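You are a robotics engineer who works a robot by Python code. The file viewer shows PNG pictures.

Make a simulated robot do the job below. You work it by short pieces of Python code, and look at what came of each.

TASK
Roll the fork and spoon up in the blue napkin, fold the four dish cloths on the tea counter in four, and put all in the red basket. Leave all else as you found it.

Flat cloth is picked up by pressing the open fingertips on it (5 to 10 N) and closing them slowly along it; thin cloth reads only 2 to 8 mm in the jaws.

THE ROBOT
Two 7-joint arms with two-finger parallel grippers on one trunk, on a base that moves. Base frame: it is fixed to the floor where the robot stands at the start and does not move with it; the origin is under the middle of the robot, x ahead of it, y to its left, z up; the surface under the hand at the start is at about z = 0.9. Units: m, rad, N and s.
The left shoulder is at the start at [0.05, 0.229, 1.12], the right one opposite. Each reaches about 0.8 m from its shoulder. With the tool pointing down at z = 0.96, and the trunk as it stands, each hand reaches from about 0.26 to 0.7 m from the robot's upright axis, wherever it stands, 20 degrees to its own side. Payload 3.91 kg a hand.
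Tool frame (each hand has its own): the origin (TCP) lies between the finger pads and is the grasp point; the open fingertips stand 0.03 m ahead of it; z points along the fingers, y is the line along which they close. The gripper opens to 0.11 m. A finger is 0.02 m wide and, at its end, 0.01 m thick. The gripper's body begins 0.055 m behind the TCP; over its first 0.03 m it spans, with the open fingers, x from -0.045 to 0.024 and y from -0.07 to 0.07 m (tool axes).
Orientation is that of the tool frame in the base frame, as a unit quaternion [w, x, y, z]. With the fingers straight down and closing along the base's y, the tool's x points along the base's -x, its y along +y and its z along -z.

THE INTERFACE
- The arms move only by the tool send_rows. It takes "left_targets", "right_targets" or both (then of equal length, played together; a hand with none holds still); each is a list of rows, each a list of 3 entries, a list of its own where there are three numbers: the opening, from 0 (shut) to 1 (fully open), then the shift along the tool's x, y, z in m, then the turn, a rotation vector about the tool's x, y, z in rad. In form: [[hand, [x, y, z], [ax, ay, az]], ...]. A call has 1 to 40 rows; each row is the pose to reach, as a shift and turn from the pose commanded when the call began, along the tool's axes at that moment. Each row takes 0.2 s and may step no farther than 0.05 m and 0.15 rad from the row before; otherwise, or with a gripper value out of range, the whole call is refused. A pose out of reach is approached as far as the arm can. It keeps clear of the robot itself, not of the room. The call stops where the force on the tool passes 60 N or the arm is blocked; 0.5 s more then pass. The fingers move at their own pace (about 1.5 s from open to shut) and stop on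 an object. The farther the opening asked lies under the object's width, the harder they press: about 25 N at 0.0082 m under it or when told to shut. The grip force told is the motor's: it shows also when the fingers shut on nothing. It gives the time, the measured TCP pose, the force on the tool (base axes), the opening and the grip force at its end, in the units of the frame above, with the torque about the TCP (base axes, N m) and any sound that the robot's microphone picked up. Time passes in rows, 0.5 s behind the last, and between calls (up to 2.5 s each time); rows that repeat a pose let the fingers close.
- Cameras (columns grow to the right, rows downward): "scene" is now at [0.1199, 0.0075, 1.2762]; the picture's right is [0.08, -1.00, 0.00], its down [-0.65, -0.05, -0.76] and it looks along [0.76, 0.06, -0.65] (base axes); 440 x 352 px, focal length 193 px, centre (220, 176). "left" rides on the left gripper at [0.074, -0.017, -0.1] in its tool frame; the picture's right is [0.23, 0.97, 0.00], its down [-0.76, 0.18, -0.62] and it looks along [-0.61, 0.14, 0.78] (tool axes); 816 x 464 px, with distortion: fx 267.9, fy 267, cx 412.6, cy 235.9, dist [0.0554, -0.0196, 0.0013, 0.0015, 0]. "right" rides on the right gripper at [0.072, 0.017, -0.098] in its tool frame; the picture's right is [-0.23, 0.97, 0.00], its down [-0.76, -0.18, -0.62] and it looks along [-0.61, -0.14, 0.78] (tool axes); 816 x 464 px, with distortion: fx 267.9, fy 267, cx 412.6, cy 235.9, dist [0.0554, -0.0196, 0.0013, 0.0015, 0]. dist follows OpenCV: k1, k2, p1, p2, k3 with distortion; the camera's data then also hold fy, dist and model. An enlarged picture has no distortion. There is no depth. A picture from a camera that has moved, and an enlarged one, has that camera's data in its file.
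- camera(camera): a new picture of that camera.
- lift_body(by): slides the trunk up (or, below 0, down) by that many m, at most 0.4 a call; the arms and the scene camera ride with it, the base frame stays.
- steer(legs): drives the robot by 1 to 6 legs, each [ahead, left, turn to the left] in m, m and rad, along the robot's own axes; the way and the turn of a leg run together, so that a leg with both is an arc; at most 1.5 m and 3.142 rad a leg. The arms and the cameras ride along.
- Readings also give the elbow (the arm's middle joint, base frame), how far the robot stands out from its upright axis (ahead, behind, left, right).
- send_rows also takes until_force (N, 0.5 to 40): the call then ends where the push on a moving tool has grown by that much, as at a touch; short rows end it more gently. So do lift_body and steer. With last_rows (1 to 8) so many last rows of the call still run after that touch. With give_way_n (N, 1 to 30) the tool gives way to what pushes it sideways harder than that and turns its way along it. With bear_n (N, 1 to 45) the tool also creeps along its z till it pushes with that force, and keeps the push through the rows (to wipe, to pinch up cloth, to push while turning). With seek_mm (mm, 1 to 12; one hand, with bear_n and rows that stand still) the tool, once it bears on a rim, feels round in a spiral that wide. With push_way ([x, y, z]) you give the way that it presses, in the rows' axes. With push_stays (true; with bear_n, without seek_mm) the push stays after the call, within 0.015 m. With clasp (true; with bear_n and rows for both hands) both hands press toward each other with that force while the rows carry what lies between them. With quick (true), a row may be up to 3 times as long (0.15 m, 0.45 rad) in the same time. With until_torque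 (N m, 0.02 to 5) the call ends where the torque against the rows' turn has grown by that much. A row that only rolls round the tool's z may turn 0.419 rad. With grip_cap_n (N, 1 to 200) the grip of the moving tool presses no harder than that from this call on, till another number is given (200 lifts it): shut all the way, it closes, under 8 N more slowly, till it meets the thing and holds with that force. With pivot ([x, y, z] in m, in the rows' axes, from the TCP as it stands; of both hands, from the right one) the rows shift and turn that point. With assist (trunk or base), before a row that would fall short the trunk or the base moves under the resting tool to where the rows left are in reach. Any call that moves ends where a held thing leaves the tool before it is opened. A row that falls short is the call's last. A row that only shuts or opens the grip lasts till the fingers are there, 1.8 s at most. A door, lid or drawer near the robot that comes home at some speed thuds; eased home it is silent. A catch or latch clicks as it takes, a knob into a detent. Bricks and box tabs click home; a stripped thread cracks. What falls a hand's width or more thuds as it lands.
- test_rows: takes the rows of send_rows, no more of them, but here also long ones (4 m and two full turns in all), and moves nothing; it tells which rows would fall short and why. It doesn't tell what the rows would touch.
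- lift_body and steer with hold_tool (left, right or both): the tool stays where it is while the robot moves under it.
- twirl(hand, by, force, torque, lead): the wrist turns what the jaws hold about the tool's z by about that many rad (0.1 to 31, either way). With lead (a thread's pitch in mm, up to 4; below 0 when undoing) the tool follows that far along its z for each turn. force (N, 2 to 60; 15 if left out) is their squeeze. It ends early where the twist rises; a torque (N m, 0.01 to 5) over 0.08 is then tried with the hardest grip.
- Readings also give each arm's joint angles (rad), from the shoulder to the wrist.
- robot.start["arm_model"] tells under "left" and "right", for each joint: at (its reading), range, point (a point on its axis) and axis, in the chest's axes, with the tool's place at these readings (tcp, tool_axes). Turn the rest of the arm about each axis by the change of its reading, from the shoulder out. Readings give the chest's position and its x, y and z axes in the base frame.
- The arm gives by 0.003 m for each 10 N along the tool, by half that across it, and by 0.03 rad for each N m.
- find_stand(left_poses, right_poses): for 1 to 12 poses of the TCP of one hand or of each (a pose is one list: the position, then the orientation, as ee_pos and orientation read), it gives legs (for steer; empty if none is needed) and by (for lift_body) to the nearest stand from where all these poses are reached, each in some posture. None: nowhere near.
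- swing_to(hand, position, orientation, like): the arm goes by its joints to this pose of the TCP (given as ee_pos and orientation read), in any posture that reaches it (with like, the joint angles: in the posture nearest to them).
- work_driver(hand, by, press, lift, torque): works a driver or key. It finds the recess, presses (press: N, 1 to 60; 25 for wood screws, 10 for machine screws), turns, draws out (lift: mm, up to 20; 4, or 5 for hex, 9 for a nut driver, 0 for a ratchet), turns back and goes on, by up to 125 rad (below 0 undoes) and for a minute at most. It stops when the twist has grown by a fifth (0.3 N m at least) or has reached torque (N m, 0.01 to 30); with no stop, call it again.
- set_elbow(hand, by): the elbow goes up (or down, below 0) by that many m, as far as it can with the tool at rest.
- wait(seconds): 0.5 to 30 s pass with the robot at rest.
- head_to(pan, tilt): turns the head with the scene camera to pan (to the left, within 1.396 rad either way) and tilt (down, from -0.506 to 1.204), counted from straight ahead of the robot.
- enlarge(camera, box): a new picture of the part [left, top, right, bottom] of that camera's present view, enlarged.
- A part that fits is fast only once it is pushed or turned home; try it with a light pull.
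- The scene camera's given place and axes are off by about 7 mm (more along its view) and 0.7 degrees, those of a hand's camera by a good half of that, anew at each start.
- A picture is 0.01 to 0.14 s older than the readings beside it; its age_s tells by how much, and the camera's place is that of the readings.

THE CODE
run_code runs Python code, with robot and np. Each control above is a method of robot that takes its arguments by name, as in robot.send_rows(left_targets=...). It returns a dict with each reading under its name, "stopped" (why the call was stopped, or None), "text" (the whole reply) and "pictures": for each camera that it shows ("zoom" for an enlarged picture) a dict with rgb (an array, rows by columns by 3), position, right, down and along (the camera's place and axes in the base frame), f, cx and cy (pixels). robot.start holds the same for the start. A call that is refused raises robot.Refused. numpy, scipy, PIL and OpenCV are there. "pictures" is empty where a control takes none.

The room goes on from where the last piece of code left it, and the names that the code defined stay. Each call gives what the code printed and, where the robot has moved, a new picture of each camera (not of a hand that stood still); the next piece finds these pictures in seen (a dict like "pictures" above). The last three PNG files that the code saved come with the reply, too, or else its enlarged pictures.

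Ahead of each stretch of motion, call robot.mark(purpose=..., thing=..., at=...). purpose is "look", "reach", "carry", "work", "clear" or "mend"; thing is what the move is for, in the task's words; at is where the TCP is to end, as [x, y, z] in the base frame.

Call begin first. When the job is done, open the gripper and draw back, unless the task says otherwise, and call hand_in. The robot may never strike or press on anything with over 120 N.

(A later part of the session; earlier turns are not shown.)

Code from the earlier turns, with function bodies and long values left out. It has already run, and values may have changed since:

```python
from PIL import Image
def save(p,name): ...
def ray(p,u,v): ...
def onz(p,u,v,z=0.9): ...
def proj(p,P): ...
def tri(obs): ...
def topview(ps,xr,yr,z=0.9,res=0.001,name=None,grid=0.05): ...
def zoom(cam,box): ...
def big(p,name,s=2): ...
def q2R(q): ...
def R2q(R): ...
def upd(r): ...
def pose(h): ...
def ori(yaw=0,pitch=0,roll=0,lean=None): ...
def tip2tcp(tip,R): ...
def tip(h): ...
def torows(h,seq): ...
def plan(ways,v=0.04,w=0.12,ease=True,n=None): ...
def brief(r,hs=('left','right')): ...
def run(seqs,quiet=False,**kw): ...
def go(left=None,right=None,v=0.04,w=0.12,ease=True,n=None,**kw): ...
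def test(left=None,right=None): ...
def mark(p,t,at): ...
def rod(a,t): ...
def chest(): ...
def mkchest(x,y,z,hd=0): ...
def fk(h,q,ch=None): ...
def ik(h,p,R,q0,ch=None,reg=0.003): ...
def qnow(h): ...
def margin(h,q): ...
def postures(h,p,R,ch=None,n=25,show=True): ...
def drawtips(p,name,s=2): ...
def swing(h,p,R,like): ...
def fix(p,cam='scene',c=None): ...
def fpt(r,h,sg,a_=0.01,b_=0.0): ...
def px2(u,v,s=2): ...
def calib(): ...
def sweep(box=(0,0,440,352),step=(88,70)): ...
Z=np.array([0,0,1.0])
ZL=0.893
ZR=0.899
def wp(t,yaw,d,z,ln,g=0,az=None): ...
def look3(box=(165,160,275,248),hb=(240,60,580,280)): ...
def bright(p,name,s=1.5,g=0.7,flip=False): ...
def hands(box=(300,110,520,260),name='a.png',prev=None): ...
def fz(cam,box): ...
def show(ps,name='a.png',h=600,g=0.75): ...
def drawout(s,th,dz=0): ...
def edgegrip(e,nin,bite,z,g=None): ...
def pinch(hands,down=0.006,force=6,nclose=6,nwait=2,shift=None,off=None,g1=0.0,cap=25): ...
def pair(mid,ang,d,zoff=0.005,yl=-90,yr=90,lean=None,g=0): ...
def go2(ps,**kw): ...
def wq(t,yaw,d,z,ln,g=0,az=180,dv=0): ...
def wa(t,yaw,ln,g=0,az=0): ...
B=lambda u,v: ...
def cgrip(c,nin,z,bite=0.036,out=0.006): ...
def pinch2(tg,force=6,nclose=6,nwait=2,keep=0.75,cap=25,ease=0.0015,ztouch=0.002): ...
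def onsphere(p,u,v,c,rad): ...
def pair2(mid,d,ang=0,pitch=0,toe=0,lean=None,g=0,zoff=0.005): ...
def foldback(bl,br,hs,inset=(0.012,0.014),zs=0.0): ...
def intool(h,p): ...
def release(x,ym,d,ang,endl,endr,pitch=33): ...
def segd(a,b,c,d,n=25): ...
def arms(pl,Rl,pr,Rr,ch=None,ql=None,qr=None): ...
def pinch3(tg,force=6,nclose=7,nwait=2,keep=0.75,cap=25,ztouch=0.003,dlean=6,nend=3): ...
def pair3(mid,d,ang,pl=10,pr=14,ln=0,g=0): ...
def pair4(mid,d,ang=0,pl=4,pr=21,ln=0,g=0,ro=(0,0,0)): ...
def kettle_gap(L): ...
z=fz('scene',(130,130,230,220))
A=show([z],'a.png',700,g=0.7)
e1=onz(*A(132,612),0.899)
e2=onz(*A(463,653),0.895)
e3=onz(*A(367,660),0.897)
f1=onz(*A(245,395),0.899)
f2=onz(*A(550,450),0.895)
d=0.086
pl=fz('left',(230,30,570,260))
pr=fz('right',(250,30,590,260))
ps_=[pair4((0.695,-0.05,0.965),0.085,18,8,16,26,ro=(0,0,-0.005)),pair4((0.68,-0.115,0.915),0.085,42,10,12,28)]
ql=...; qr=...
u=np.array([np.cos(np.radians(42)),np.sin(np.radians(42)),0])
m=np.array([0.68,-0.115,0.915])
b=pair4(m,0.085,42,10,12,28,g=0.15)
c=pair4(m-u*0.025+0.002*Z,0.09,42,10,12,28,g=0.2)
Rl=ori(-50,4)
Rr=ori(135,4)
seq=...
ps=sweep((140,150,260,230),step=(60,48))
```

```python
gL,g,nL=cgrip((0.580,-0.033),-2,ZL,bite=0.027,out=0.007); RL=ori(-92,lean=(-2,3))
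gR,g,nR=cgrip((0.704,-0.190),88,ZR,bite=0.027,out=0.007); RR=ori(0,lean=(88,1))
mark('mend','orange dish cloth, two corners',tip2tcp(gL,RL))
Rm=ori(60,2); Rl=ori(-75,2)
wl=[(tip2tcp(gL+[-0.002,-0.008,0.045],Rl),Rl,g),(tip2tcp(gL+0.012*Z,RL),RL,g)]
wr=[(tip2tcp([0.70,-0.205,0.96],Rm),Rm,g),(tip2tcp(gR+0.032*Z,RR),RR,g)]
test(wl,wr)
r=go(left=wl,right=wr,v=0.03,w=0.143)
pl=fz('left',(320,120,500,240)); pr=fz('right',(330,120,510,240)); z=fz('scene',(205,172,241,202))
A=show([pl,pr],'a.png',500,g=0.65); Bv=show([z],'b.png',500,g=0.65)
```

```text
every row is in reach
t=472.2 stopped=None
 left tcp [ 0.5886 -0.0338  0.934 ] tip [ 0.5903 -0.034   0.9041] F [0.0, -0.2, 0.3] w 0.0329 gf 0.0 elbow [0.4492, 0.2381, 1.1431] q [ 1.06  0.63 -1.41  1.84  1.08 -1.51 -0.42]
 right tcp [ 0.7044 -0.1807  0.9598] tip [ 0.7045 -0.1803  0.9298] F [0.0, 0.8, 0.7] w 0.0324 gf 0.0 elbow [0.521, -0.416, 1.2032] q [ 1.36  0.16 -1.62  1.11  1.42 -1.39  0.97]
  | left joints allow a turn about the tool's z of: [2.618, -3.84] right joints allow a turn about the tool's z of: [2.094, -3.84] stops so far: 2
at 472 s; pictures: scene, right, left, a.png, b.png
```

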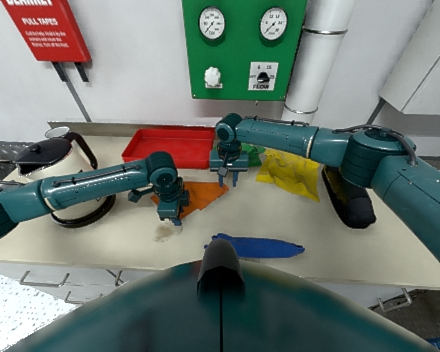

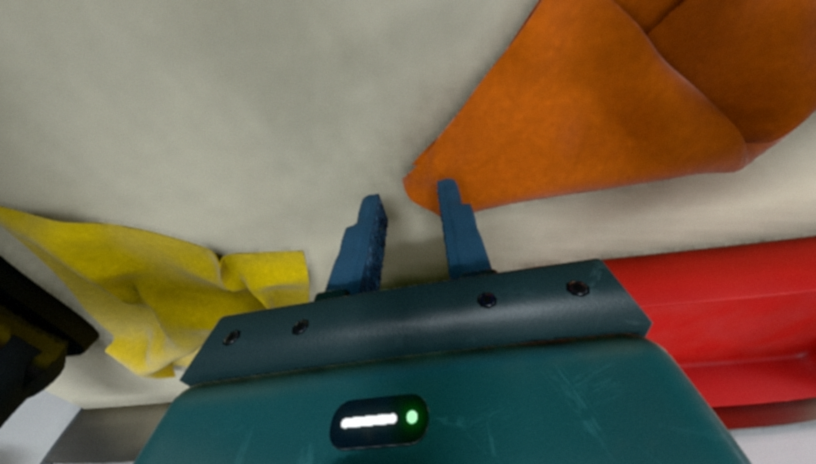

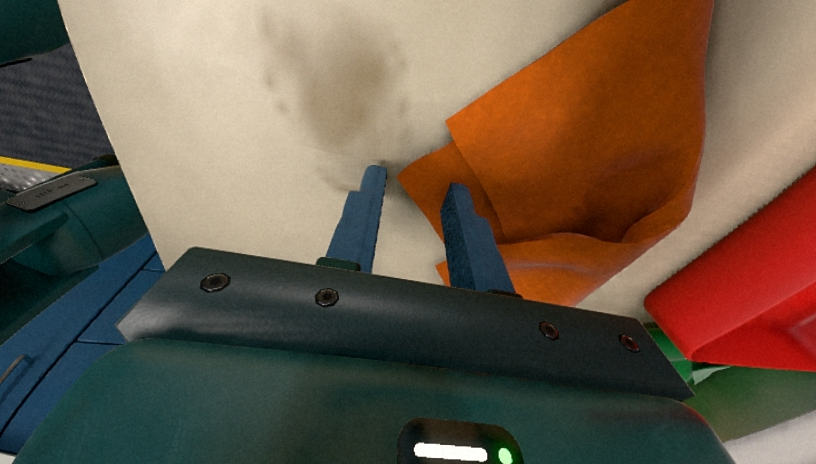

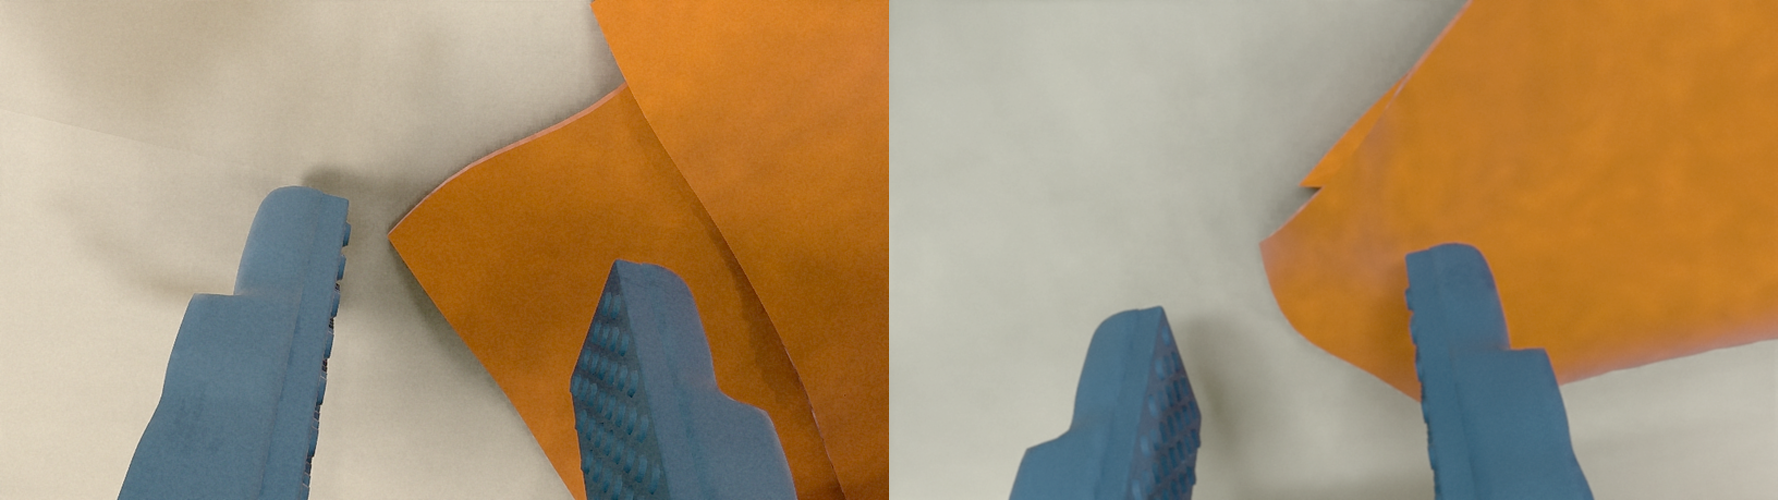

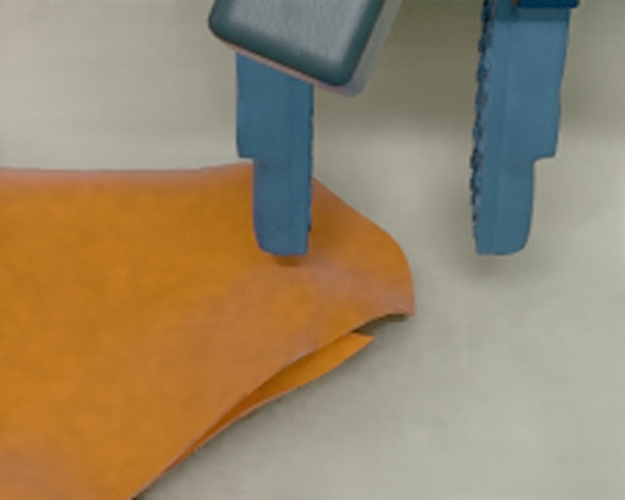

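```python
print(tri([A(1260,243),Bv(413,316)]),tri([A(1300,186),Bv(374,338)]), intool('left',onz(*A(388,236),0.896)))
gR=np.array([0.7145,-0.181,ZR]); nR=np.array([0,1.,0]); RR=ori(3,lean=(90,1))
run(plan({'right':[(tip2tcp(gR+0.012*Z,RR),RR,g)]},v=0.02,ease=False),quiet=True)
r=pinch3({'left':(gL,RL,nL),'right':(gR,RR,nR)},nclose=6,keep=0.4,dlean=0,ztouch=0.002)
pl=fz('left',(320,120,500,240)); pr=fz('right',(330,120,510,240))
A=show([pl,pr],'a.png',500,g=0.65)
```

```text
(array([ 0.71131665, -0.18970892,  0.88344159]), [np.float64(0.0013612217394334979), np.float64(0.0013612217394334953)]) (array([ 0.7002169 , -0.18062218,  0.89012507]), [np.float64(0.0016601000404128307), np.float64(0.0016601000404127765)]) [ 0.002  -0.0111  0.0374]
t=475.8 stopped=None
 left tcp [ 0.5956 -0.0338  0.9272] tip [ 0.5971 -0.0338  0.8972] F [-0.7, -0.6, 4.6] w 0.0018 gf 24.8 elbow [0.451, 0.2331, 1.141] q [ 1.05  0.61 -1.42  1.8   1.08 -1.5  -0.44]
 right tcp [ 0.7134 -0.1744  0.9316] tip [ 0.7134 -0.1737  0.9016] F [-0.5, -0.3, 7.1] w 0.0019 gf 23.0 elbow [0.518, -0.3979, 1.1869] q [ 1.31  0.1  -1.62  0.98  1.4  -1.34  0.85]
  | left joints allow a turn about the tool's z of: [2.618, -4.014] right joints allow a turn about the tool's z of: [2.094, -3.84] stops so far: 2
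at 476 s; pictures: scene, right, left, a.png
```

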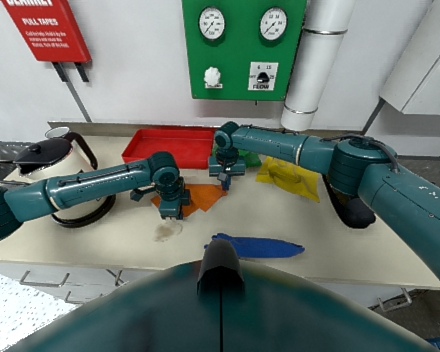

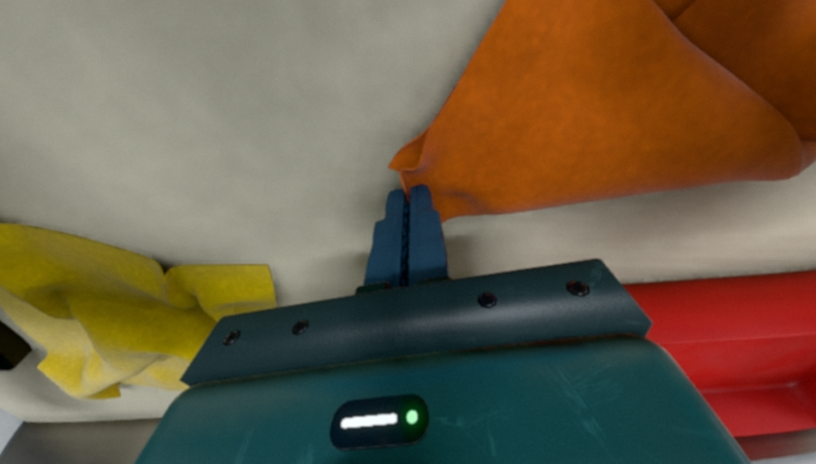

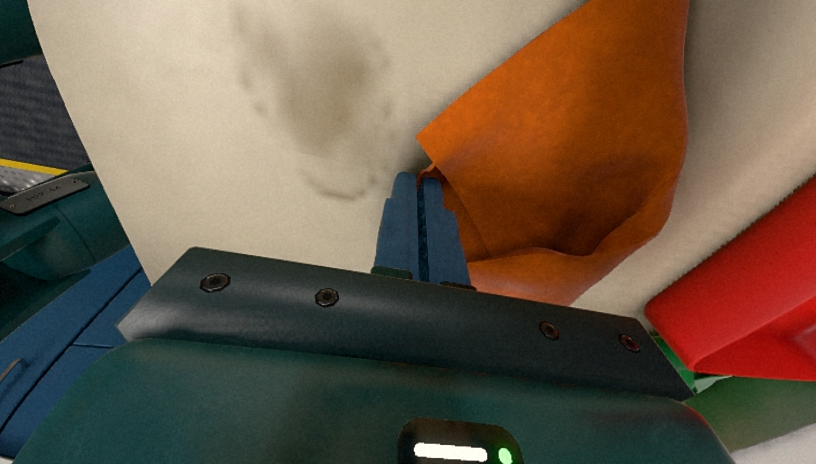

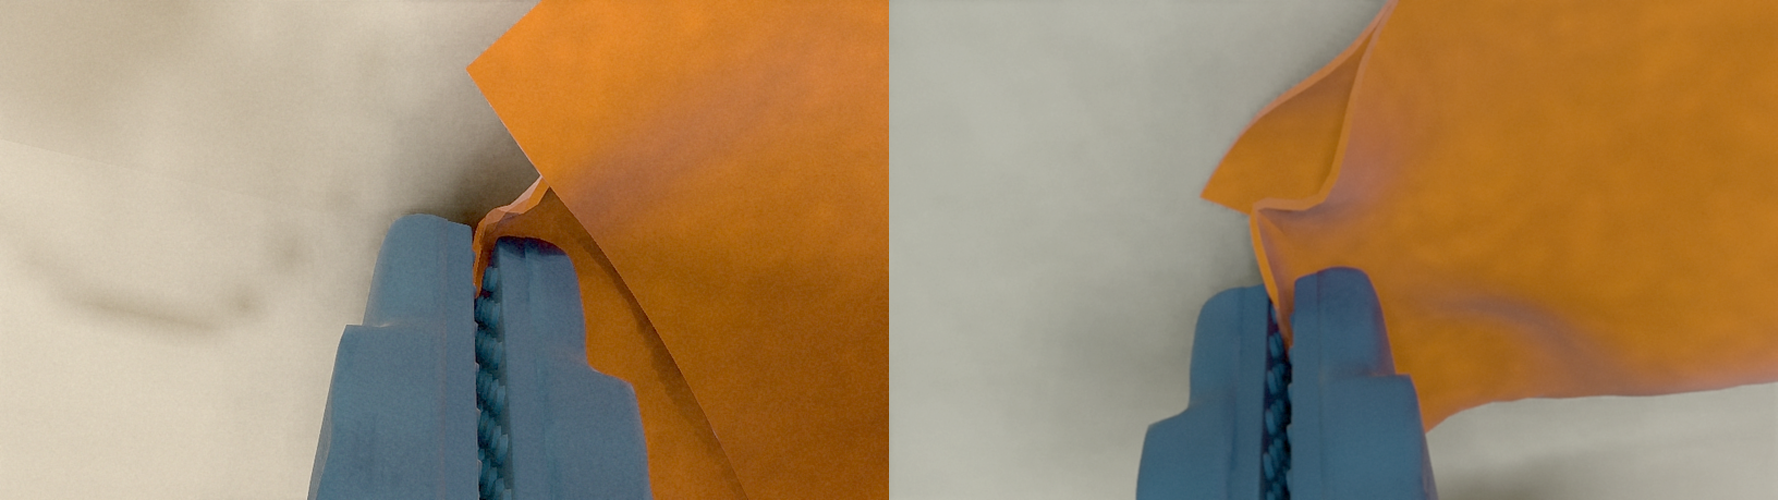

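```python
mark('mend','orange dish cloth, lift and hang',[0.585,-0.2,1.19])
Rl=ori(-72,10); Rr=ori(55,6)
p1=((tip2tcp([0.60,-0.035,0.985],Rl),Rl,0),(tip2tcp([0.695,-0.195,0.99],Rr),Rr,0))
ps_=[p1,pair2((0.625,-0.15,1.10),0.21,ang=14,pitch=24),pair2((0.58,-0.2,1.165),0.226,pitch=33)]
test([p[0] for p in ps_],[p[1] for p in ps_])
r=go2(ps_,v=0.038,w=0.14)
z=fz('scene',(150,90,330,234))
A=show([z],'a.png',700)
```

```text
every row is in reach
t=479.9 stopped=None
 left tcp [ 0.5802 -0.0703  1.1882] tip [ 0.5802 -0.0867  1.1631] F [0.3, -1.3, 0.0] w 0.0018 gf 25.0 elbow [0.453, 0.2648, 1.2039] q [ 1.25  0.72 -0.9   1.97  1.74 -1.54 -0.37]
 right tcp [ 0.5801 -0.3275  1.1936] tip [ 0.5799 -0.3112  1.1684] F [-1.9, 1.0, 0.1] w 0.0019 gf 23.1 elbow [0.391, -0.6449, 1.262] q [ 1.48  1.04 -1.18  1.96  1.99 -1.42 -0.63]
  | left joints allow a turn about the tool's z of: [2.618, -3.316] right joints allow a turn about the tool's z of: [3.665, -2.443] stops so far: 2
at 480 s; pictures: scene, right, left, a.png
```

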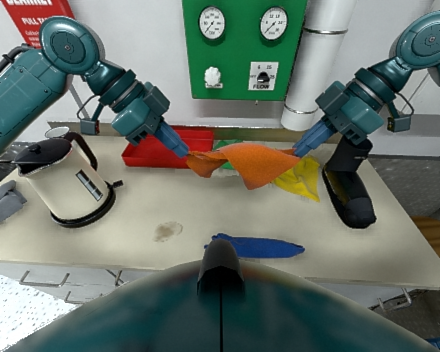

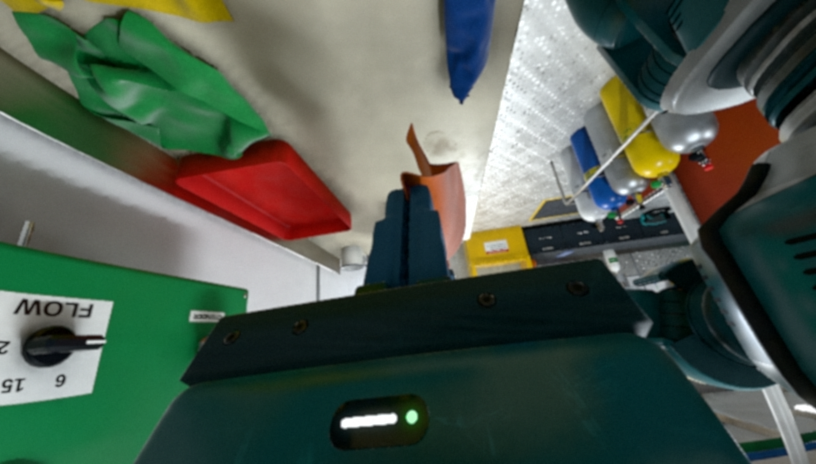

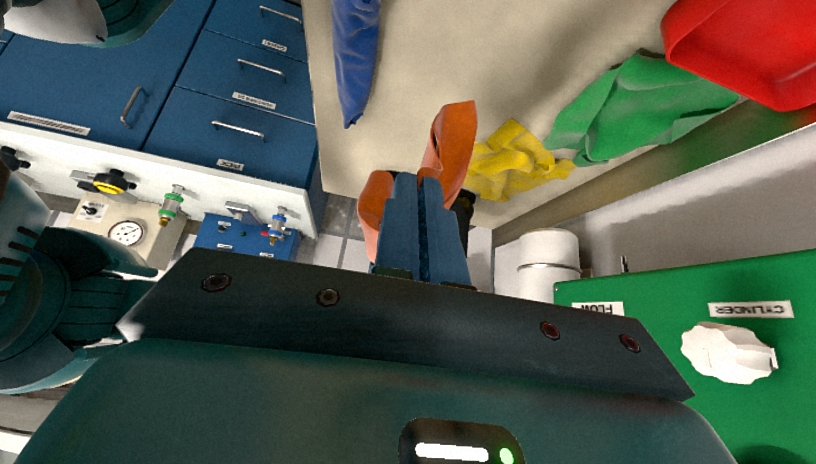

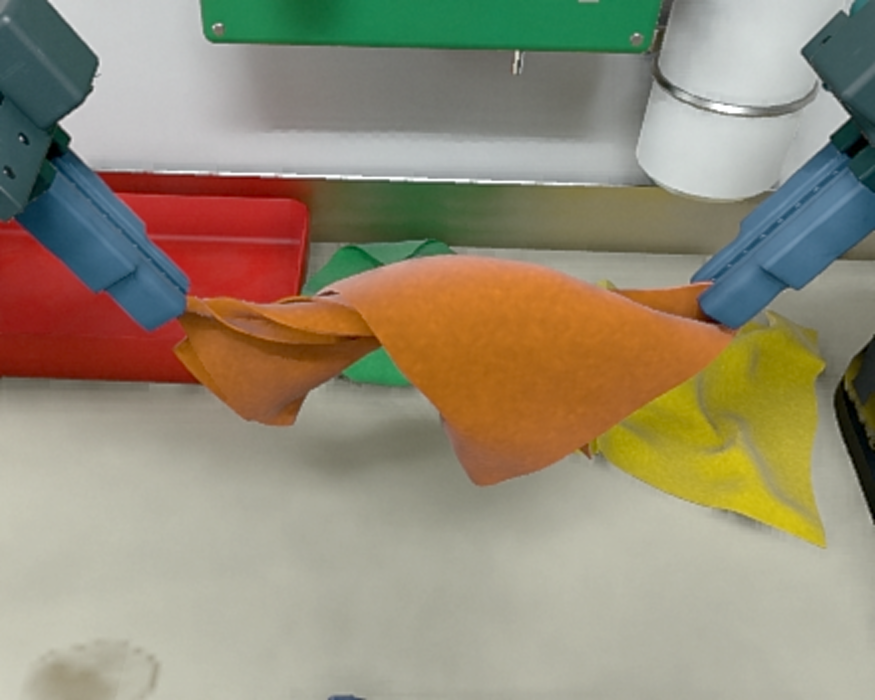

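```python
mark('mend','orange dish cloth, let it unwind',[0.62,-0.17,1.25])
Rl=ori(-90,15); Rl2=ori(-90,0); Rr=ori(90,25); Rr2=ori(90,10)
wl=[(tip2tcp([0.60,-0.12,1.20],Rl),Rl,0),(tip2tcp([0.61,-0.14,1.22],ori(-90,6)),ori(-90,6),0),(tip2tcp([0.62,-0.17,1.235],Rl2),Rl2,0)]
wr=[(tip2tcp([0.59,-0.29,1.11],Rr),Rr,0),(tip2tcp([0.59,-0.305,1.09],Rr),Rr,0.3),(tip2tcp([0.58,-0.39,1.03],Rr2),Rr2,0.32)]
test(wl,wr)
r=go(left=wl,right=wr,v=[0.03,0.008,0.03],w=0.12)
z1=fz('scene',(195,100,255,160)); z2=fz('scene',(195,160,255,220)); pl=fz('left',(320,20,520,220))
Image.fromarray(np.vstack([z1['rgb'],z2['rgb']])).save('b.png')
A=show([pl,z2],'a.png',560,g=0.65)
```

```text
every row is in reach
t=483.0 stopped=None
 left tcp [ 0.6194 -0.1705  1.2644] tip [ 0.6195 -0.1705  1.2344] F [-0.1, -0.1, -0.2] w 0.0018 gf 25.0 elbow [0.5091, 0.0981, 1.3768] q [ 1.92  0.15 -1.45  1.34  1.87 -1.81 -0.32]
 right tcp [ 0.58   -0.3966  1.0597] tip [ 0.58   -0.3915  1.0301] F [-0.6, 0.6, 0.6] w 0.0333 gf 0.1 elbow [0.3781, -0.6518, 1.243] q [ 1.39  1.09 -1.43  2.    1.59 -1.46 -0.67]
  | left joints allow a turn about the tool's z of: [2.618, -3.84] right joints allow a turn about the tool's z of: [3.665, -2.269] stops so far: 2
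at 483 s; pictures: scene, right, left, b.png, a.png
```

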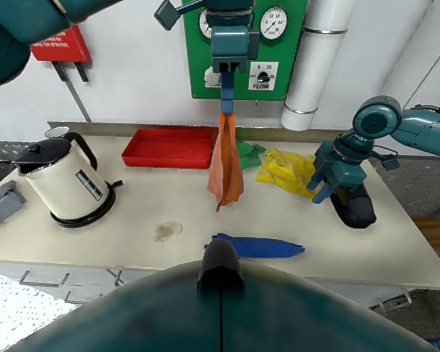

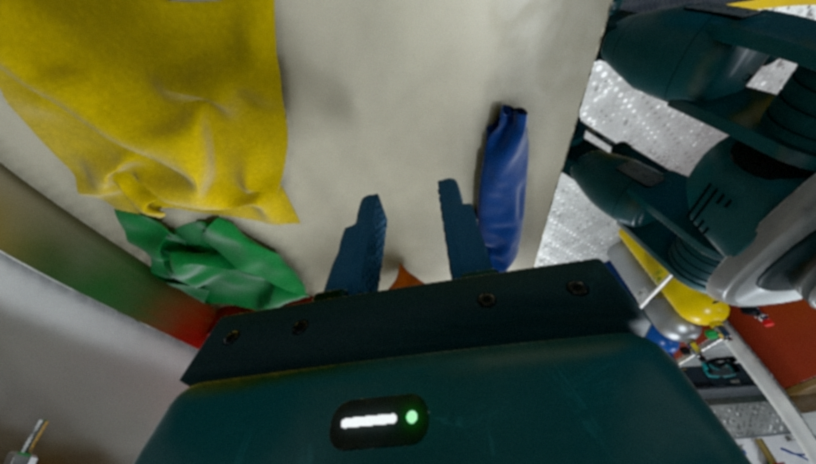

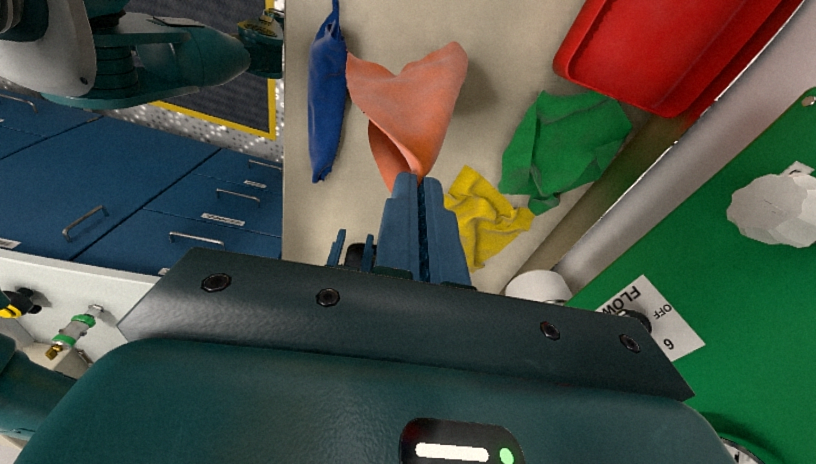

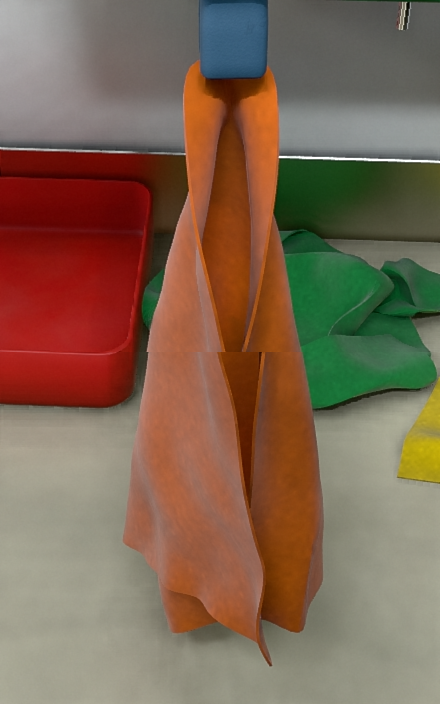

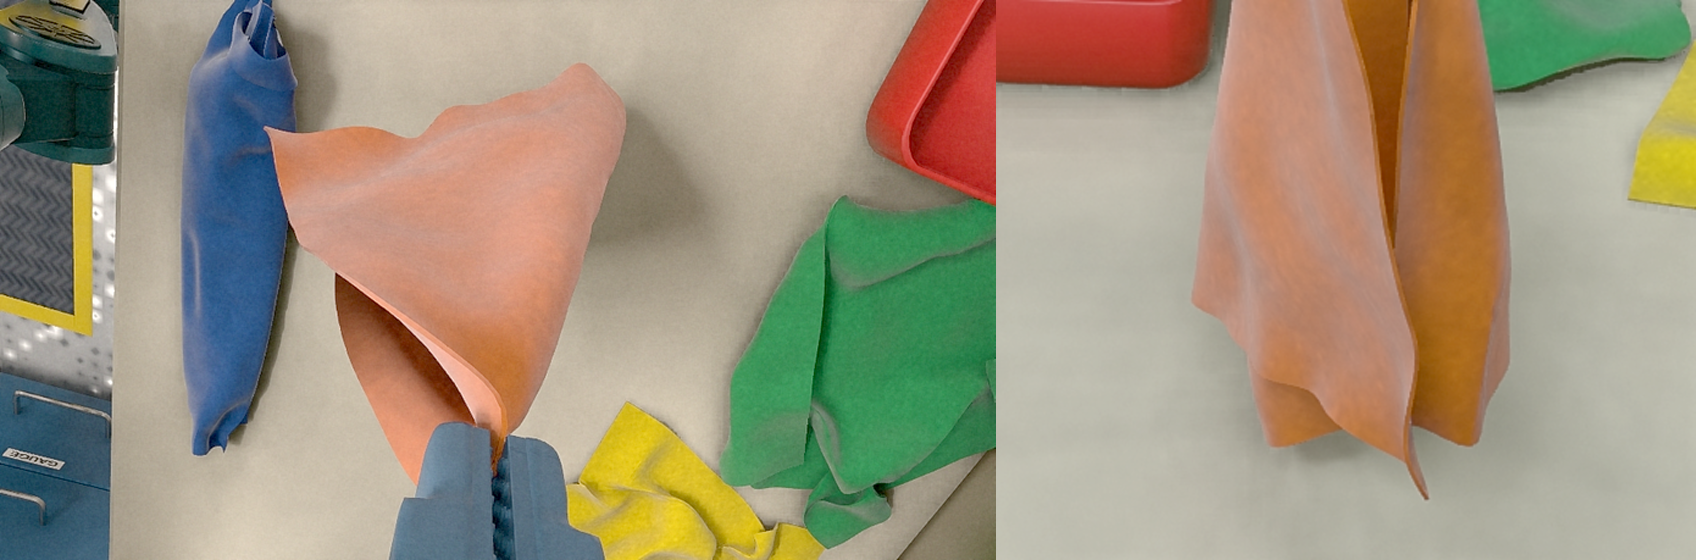

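```python
mark('mend','orange dish cloth, trail it out',[0.63,0.04,0.97])
Ra=ori(30); Rb=ori(55); Rc=ori(62,lean=(-90,6)); Rd=ori(65,lean=(-90,12))
wl=[(tip2tcp([0.635,-0.24,1.235],Ra),Ra,0),(tip2tcp([0.635,-0.225,1.20],Rb),Rb,0),(tip2tcp([0.635,-0.10,1.075],Rc),Rc,0),(tip2tcp([0.635,0.045,0.945],Rd),Rd,0)]
test(wl,None)
r=go(left=wl,v=0.032,w=0.143)
z=fz('scene',(140,150,260,226))
A=show([z],'a.png',800,g=0.65)
```

```text
every row is in reach
t=490.1 stopped=None
 left tcp [0.6357 0.0528 0.9744] tip [0.6356 0.0467 0.945 ] F [0.1, -0.3, 0.2] w 0.0018 gf 25.4 elbow [0.4401, 0.289, 1.2729] q [ 1.64  0.84 -2.    1.71  1.72 -1.04  1.92]
  | left joints allow a turn about the tool's z of: [4.887, -1.047] stops so far: 2
at 490 s; pictures: scene, left, a.png
```

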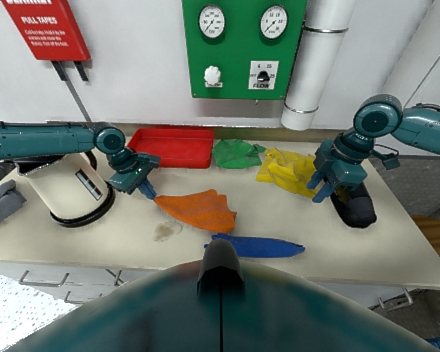

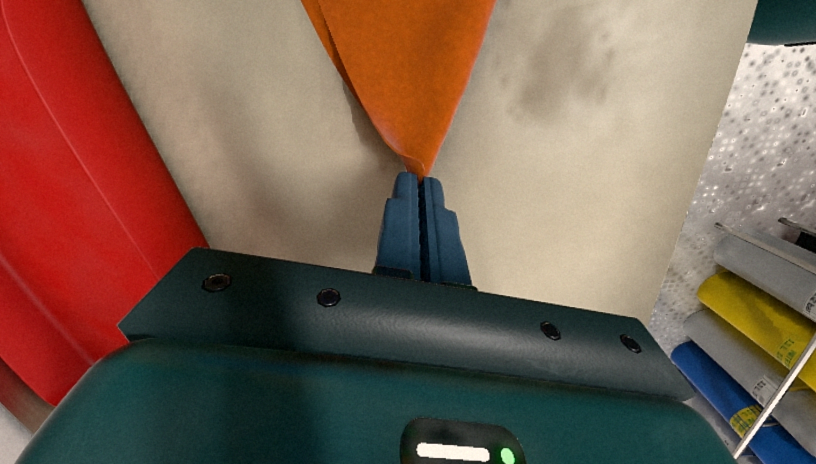

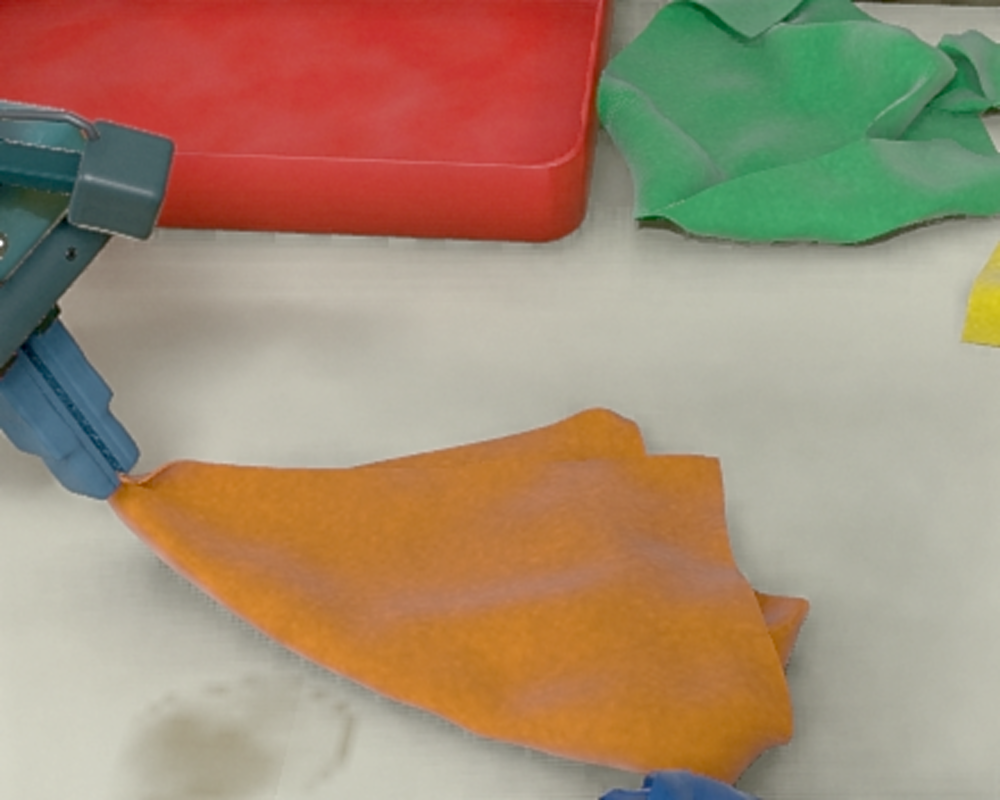

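```python
c=onz(*A(720,457),0.896); print(c,onz(*A(650,457),0.898),onz(*A(728,545),0.898))
gR,g,nR=cgrip(c,137,ZR,bite=0.027,out=0.008); RR=ori(47,lean=(137,3))
mark('mend','orange dish cloth, second corner',tip2tcp(gR,RR))
Rm=ori(60,4)
r=go(right=[(tip2tcp(gR+[-0.02,-0.05,0.06],Rm),Rm,g),(tip2tcp(gR+0.017*Z,RR),RR,g)],v=0.04,w=0.14)
pr=fz('right',(330,120,510,240)); z=fz('scene',(205,178,250,214))
A=show([pr,z],'a.png',560,g=0.65)
```

```text
[ 0.68286418 -0.18051357  0.896     ] [ 0.68123149 -0.15214651  0.898     ] [ 0.63859795 -0.1825301   0.898     ]
t=492.1 stopped=None
 right tcp [ 0.6774 -0.1753  0.9461] tip [ 0.6761 -0.1742  0.9161] F [-0.3, 0.4, 1.2] w 0.0333 gf 0.1 elbow [0.5152, -0.426, 1.182] q [ 1.28  0.19 -1.55  1.2   1.38 -1.42  0.2 ]
  | right joints allow a turn about the tool's z of: [2.793, -3.142] stops so far: 2
at 492 s; pictures: scene, right, a.png
```

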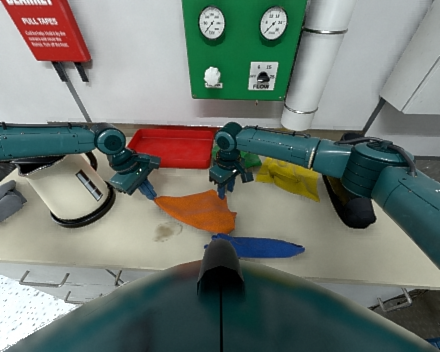

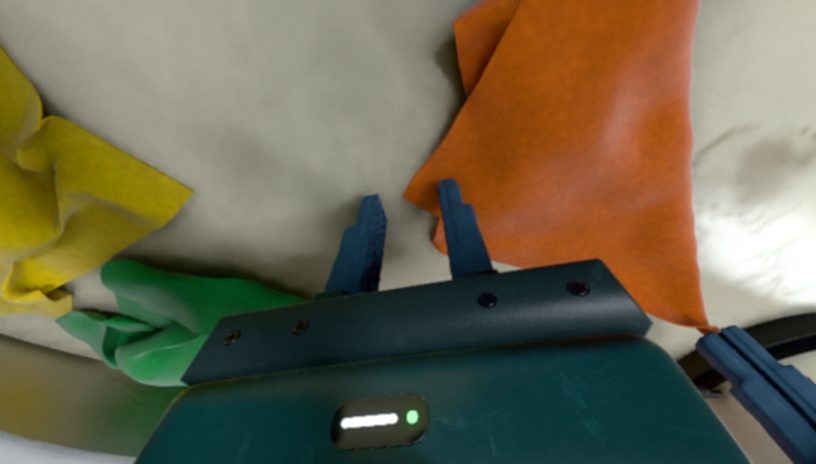

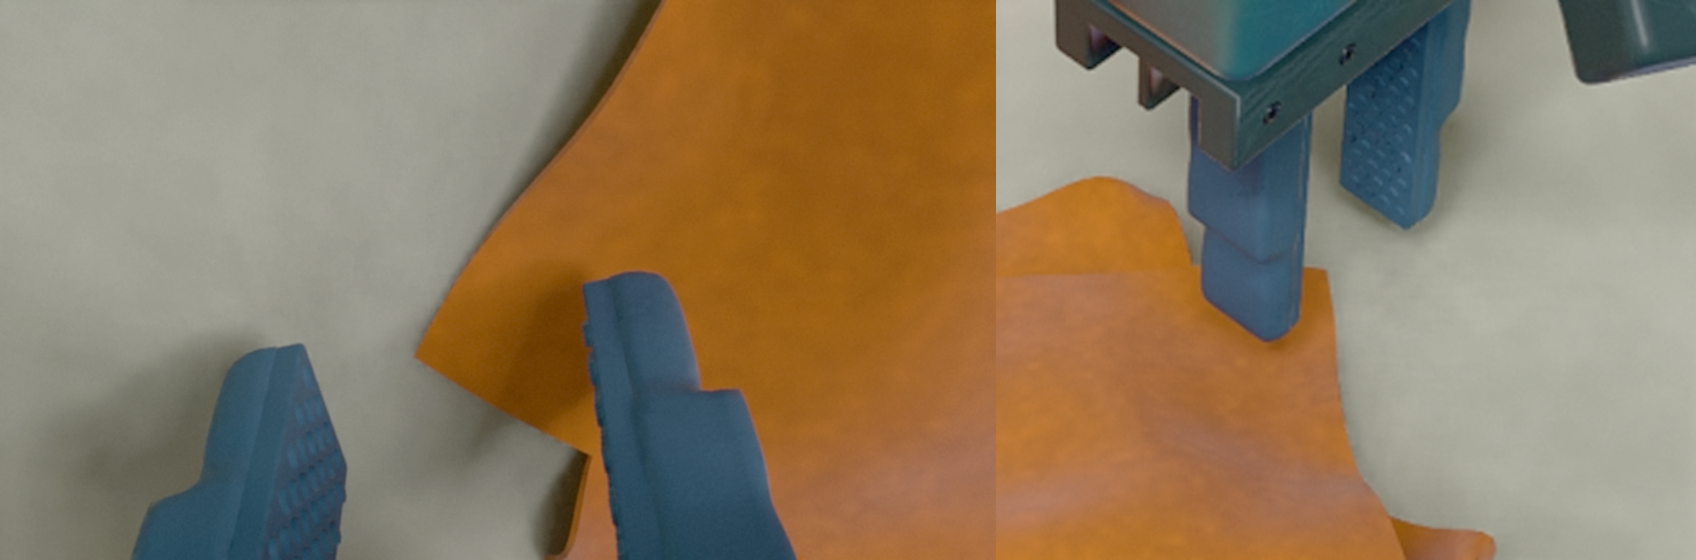

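```python
c2=onz(*A(416,356),0.896); print(c2,intool('right',c2),tri([A(416,356),A(1326,270)]))
gR,_,nR=cgrip((c2+c)/2,137,ZR,bite=0.027,out=0.007)
r=pinch3({'right':(gR,RR,nR)},nclose=6,keep=0.4,dlean=2,ztouch=0.002)
pr=fz('right',(330,120,510,240)); _=show([pr],'b.png',400,g=0.65)
LIN=True
def pair2(mid,d,ang=0,pitch=0,toe=0,lean=None,g=0,zoff=0.005,pr=None):
    v=np.array([-np.sin(np.radians(ang)),np.cos(np.radians(ang)),0]); m=np.array(mid,float)
    Rl=ori(90-toe+ang,-pitch,lean=lean) if LIN else ori(-90-toe+ang,pitch,lean=lean)
    Rr=ori(90+toe+ang,pitch if pr is None else pr,lean=lean)
    return (tip2tcp(m+v*d/2,Rl),Rl,g),(tip2tcp(m-v*d/2+zoff*Z,Rr),Rr,g)
ps_=[pair2((0.65,-0.07,1.0),0.205,ang=5,pitch=10,toe=0),pair2((0.62,-0.13,1.11),0.215,pitch=24,toe=3),pair2((0.58,-0.2,1.165),0.226,pitch=33,toe=5)]
ps_[0]=((ps_[0][0][0],ori(75,-10),0),(ps_[0][1][0],ori(70,10),0))
test([p[0] for p in ps_],[p[1] for p in ps_])
```

```text
[ 0.6845131  -0.17418934  0.896     ] [-0.0058 -0.0069  0.0448] (array([ 0.67910895, -0.17834708,  0.90327042]), [np.float64(0.0025281704091242485), np.float64(0.002528170409124055)])
t=495.0 stopped=None
 right tcp [ 0.6738 -0.1667  0.9317] tip [ 0.6721 -0.1648  0.9018] F [0.8, 0.1, 6.5] w 0.0019 gf 25.4 elbow [0.5121, -0.4189, 1.1712] q [ 1.25  0.17 -1.54  1.17  1.37 -1.4   0.18]
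  | right joints allow a turn about the tool's z of: [2.793, -3.142] stops so far: 2
every row is in reach
at 495 s; pictures: scene, right, b.png
```

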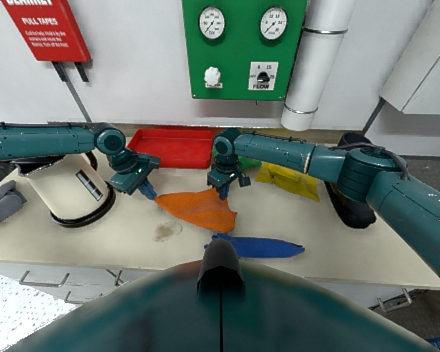

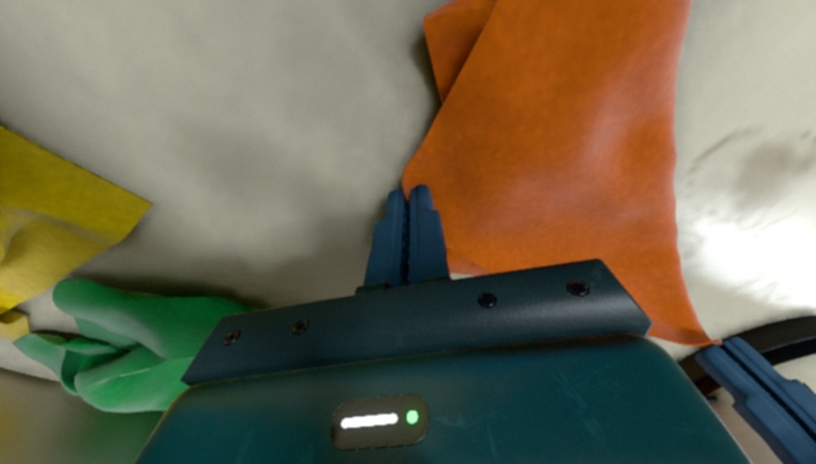

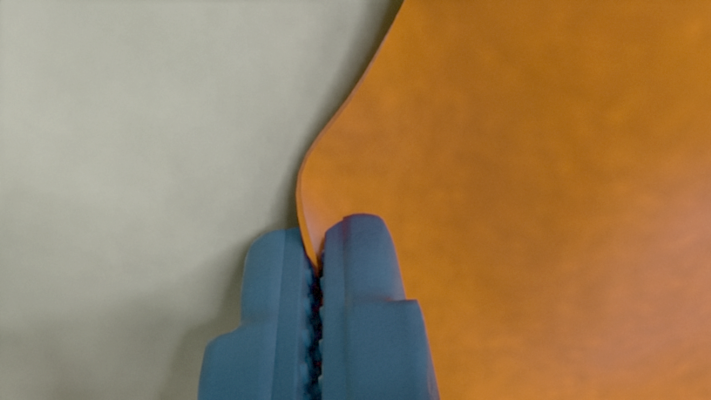

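```python
mark('mend','orange dish cloth, lift and hang',[0.58,-0.2,1.19])
r=go2(ps_,v=0.038,w=0.14)
z=fz('scene',(150,90,330,234))
A=show([z],'a.png',700)
```

```text
t=497.7 stopped=None
 left tcp [ 0.5817 -0.0703  1.19  ] tip [ 0.5804 -0.0866  1.1648] F [0.2, -0.7, 0.1] w 0.0018 gf 25.1 elbow [0.4309, 0.2881, 1.3369] q [ 1.9   0.84 -1.71  1.93  2.14 -1.12  2.5 ]
 right tcp [ 0.5817 -0.3297  1.1936] tip [ 0.5803 -0.3134  1.1684] F [-2.3, 0.8, -0.1] w 0.0019 gf 24.8 elbow [0.4, -0.6381, 1.245] q [ 1.38  1.   -1.06  1.92  1.98 -1.51 -0.71]
  | left joints allow a turn about the tool's z of: [5.585, -1.047] right joints allow a turn about the tool's z of: [3.84, -2.269] stops so far: 2
at 498 s; pictures: scene, right, left, a.png
```

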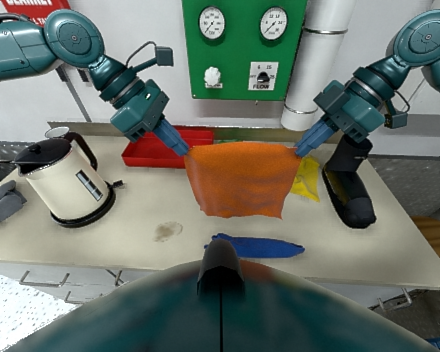

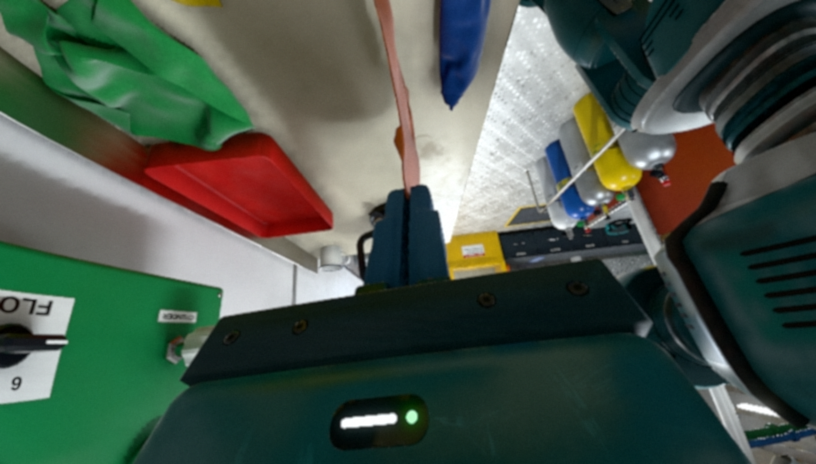

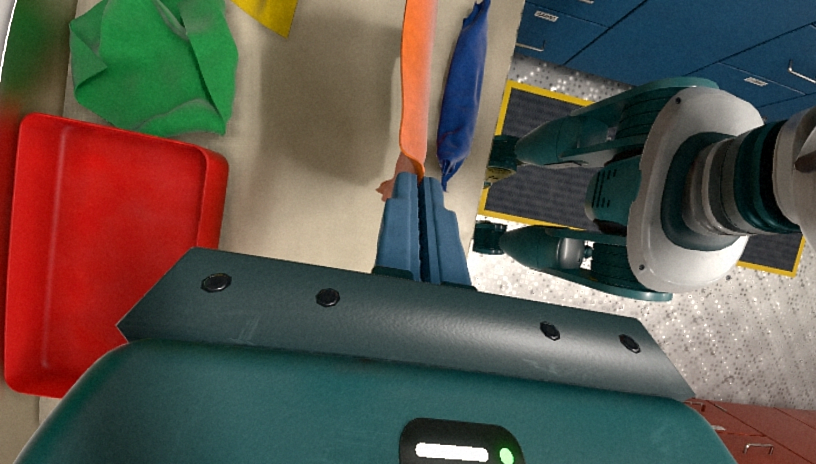

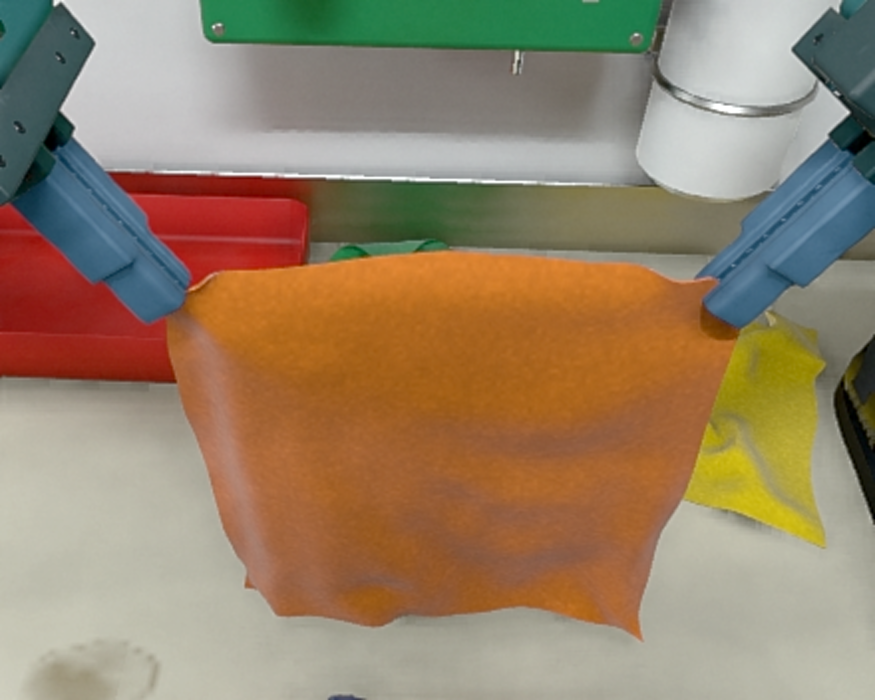

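```python
ym=-0.205; d=0.232
mark('work','orange dish cloth, first fold',[0.74,ym,1.0])
ps_=[pair2((0.57,ym,1.145),d,pitch=34,toe=-3),pair2((0.60,ym,1.115),d,pitch=34,toe=-3),pair2((0.65,ym,1.075),d,pitch=34,lean=(0,3))]
test([p[0] for p in ps_],[p[1] for p in ps_])
r=go2(ps_,v=0.022)
z=fz('scene',(170,120,320,240))
A=show([z],'a.png',700)
```

```text
every row is in reach
t=500.1 stopped=None
 left tcp [ 0.6489 -0.0737  1.0993] tip [ 0.6501 -0.0904  1.0744] F [0.1, -2.0, 0.0] w 0.0018 gf 24.8 elbow [0.4581, 0.2671, 1.2982] q [ 1.71  0.75 -1.79  1.74  2.01 -0.93  2.39]
 right tcp [ 0.6484 -0.3373  1.1035] tip [ 0.6495 -0.3205  1.0786] F [-2.2, 1.9, 0.4] w 0.0019 gf 24.9 elbow [0.4078, -0.6271, 1.2121] q [ 1.24  0.94 -1.15  1.73  1.82 -1.31 -0.87]
  | left joints allow a turn about the tool's z of: [5.411, -1.047] right joints allow a turn about the tool's z of: [3.84, -2.094] stops so far: 2
at 500 s; pictures: scene, right, left, a.png
```

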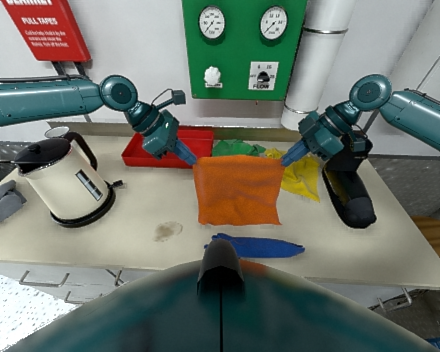

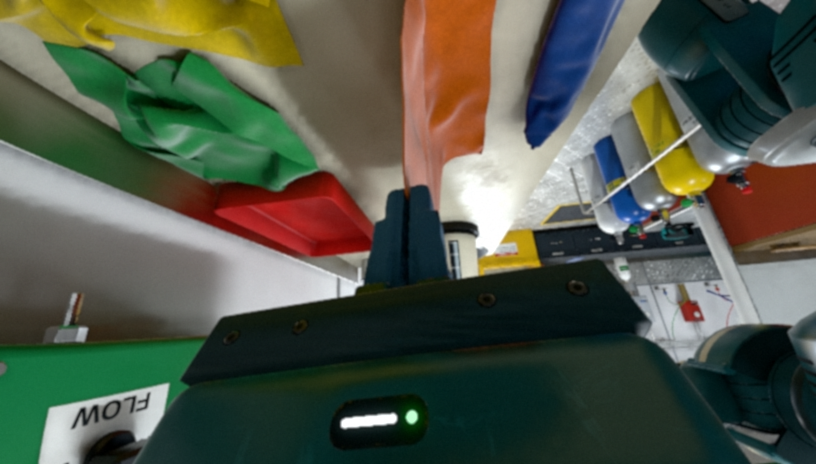

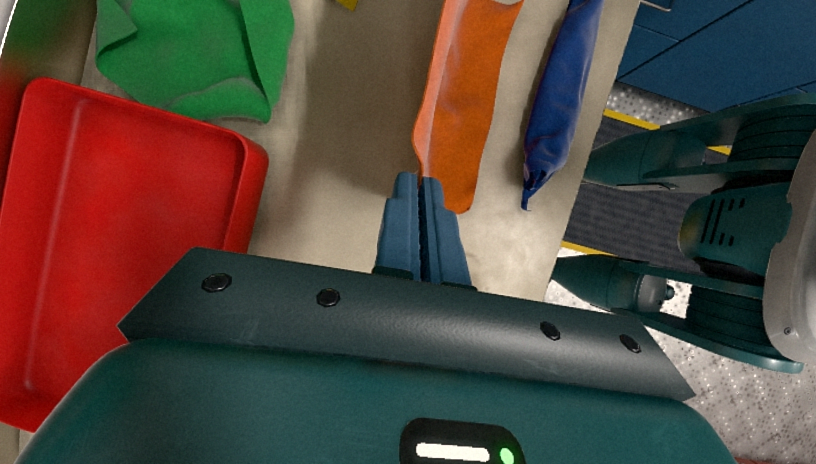

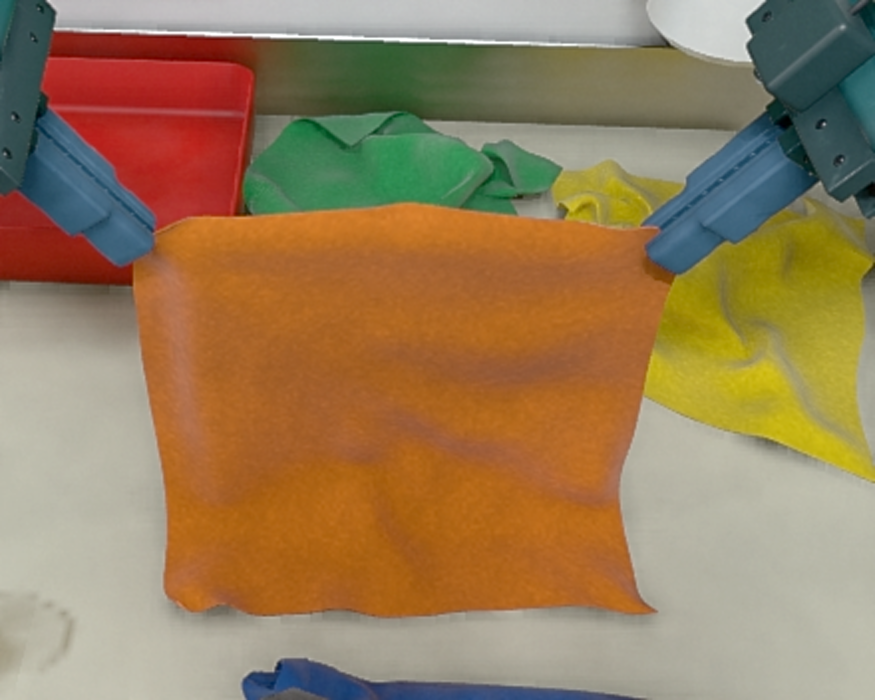

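```python
z=fz('scene',(192,205,222,229)); pl=fz('left',(430,170,490,225)); pr=fz('right',(430,120,510,180))
_=show([z,pl],'a.png',500,g=0.65); _=show([pr],'b.png',400,g=0.65)
```

```text
at 501 s; pictures: a.png, b.png
```

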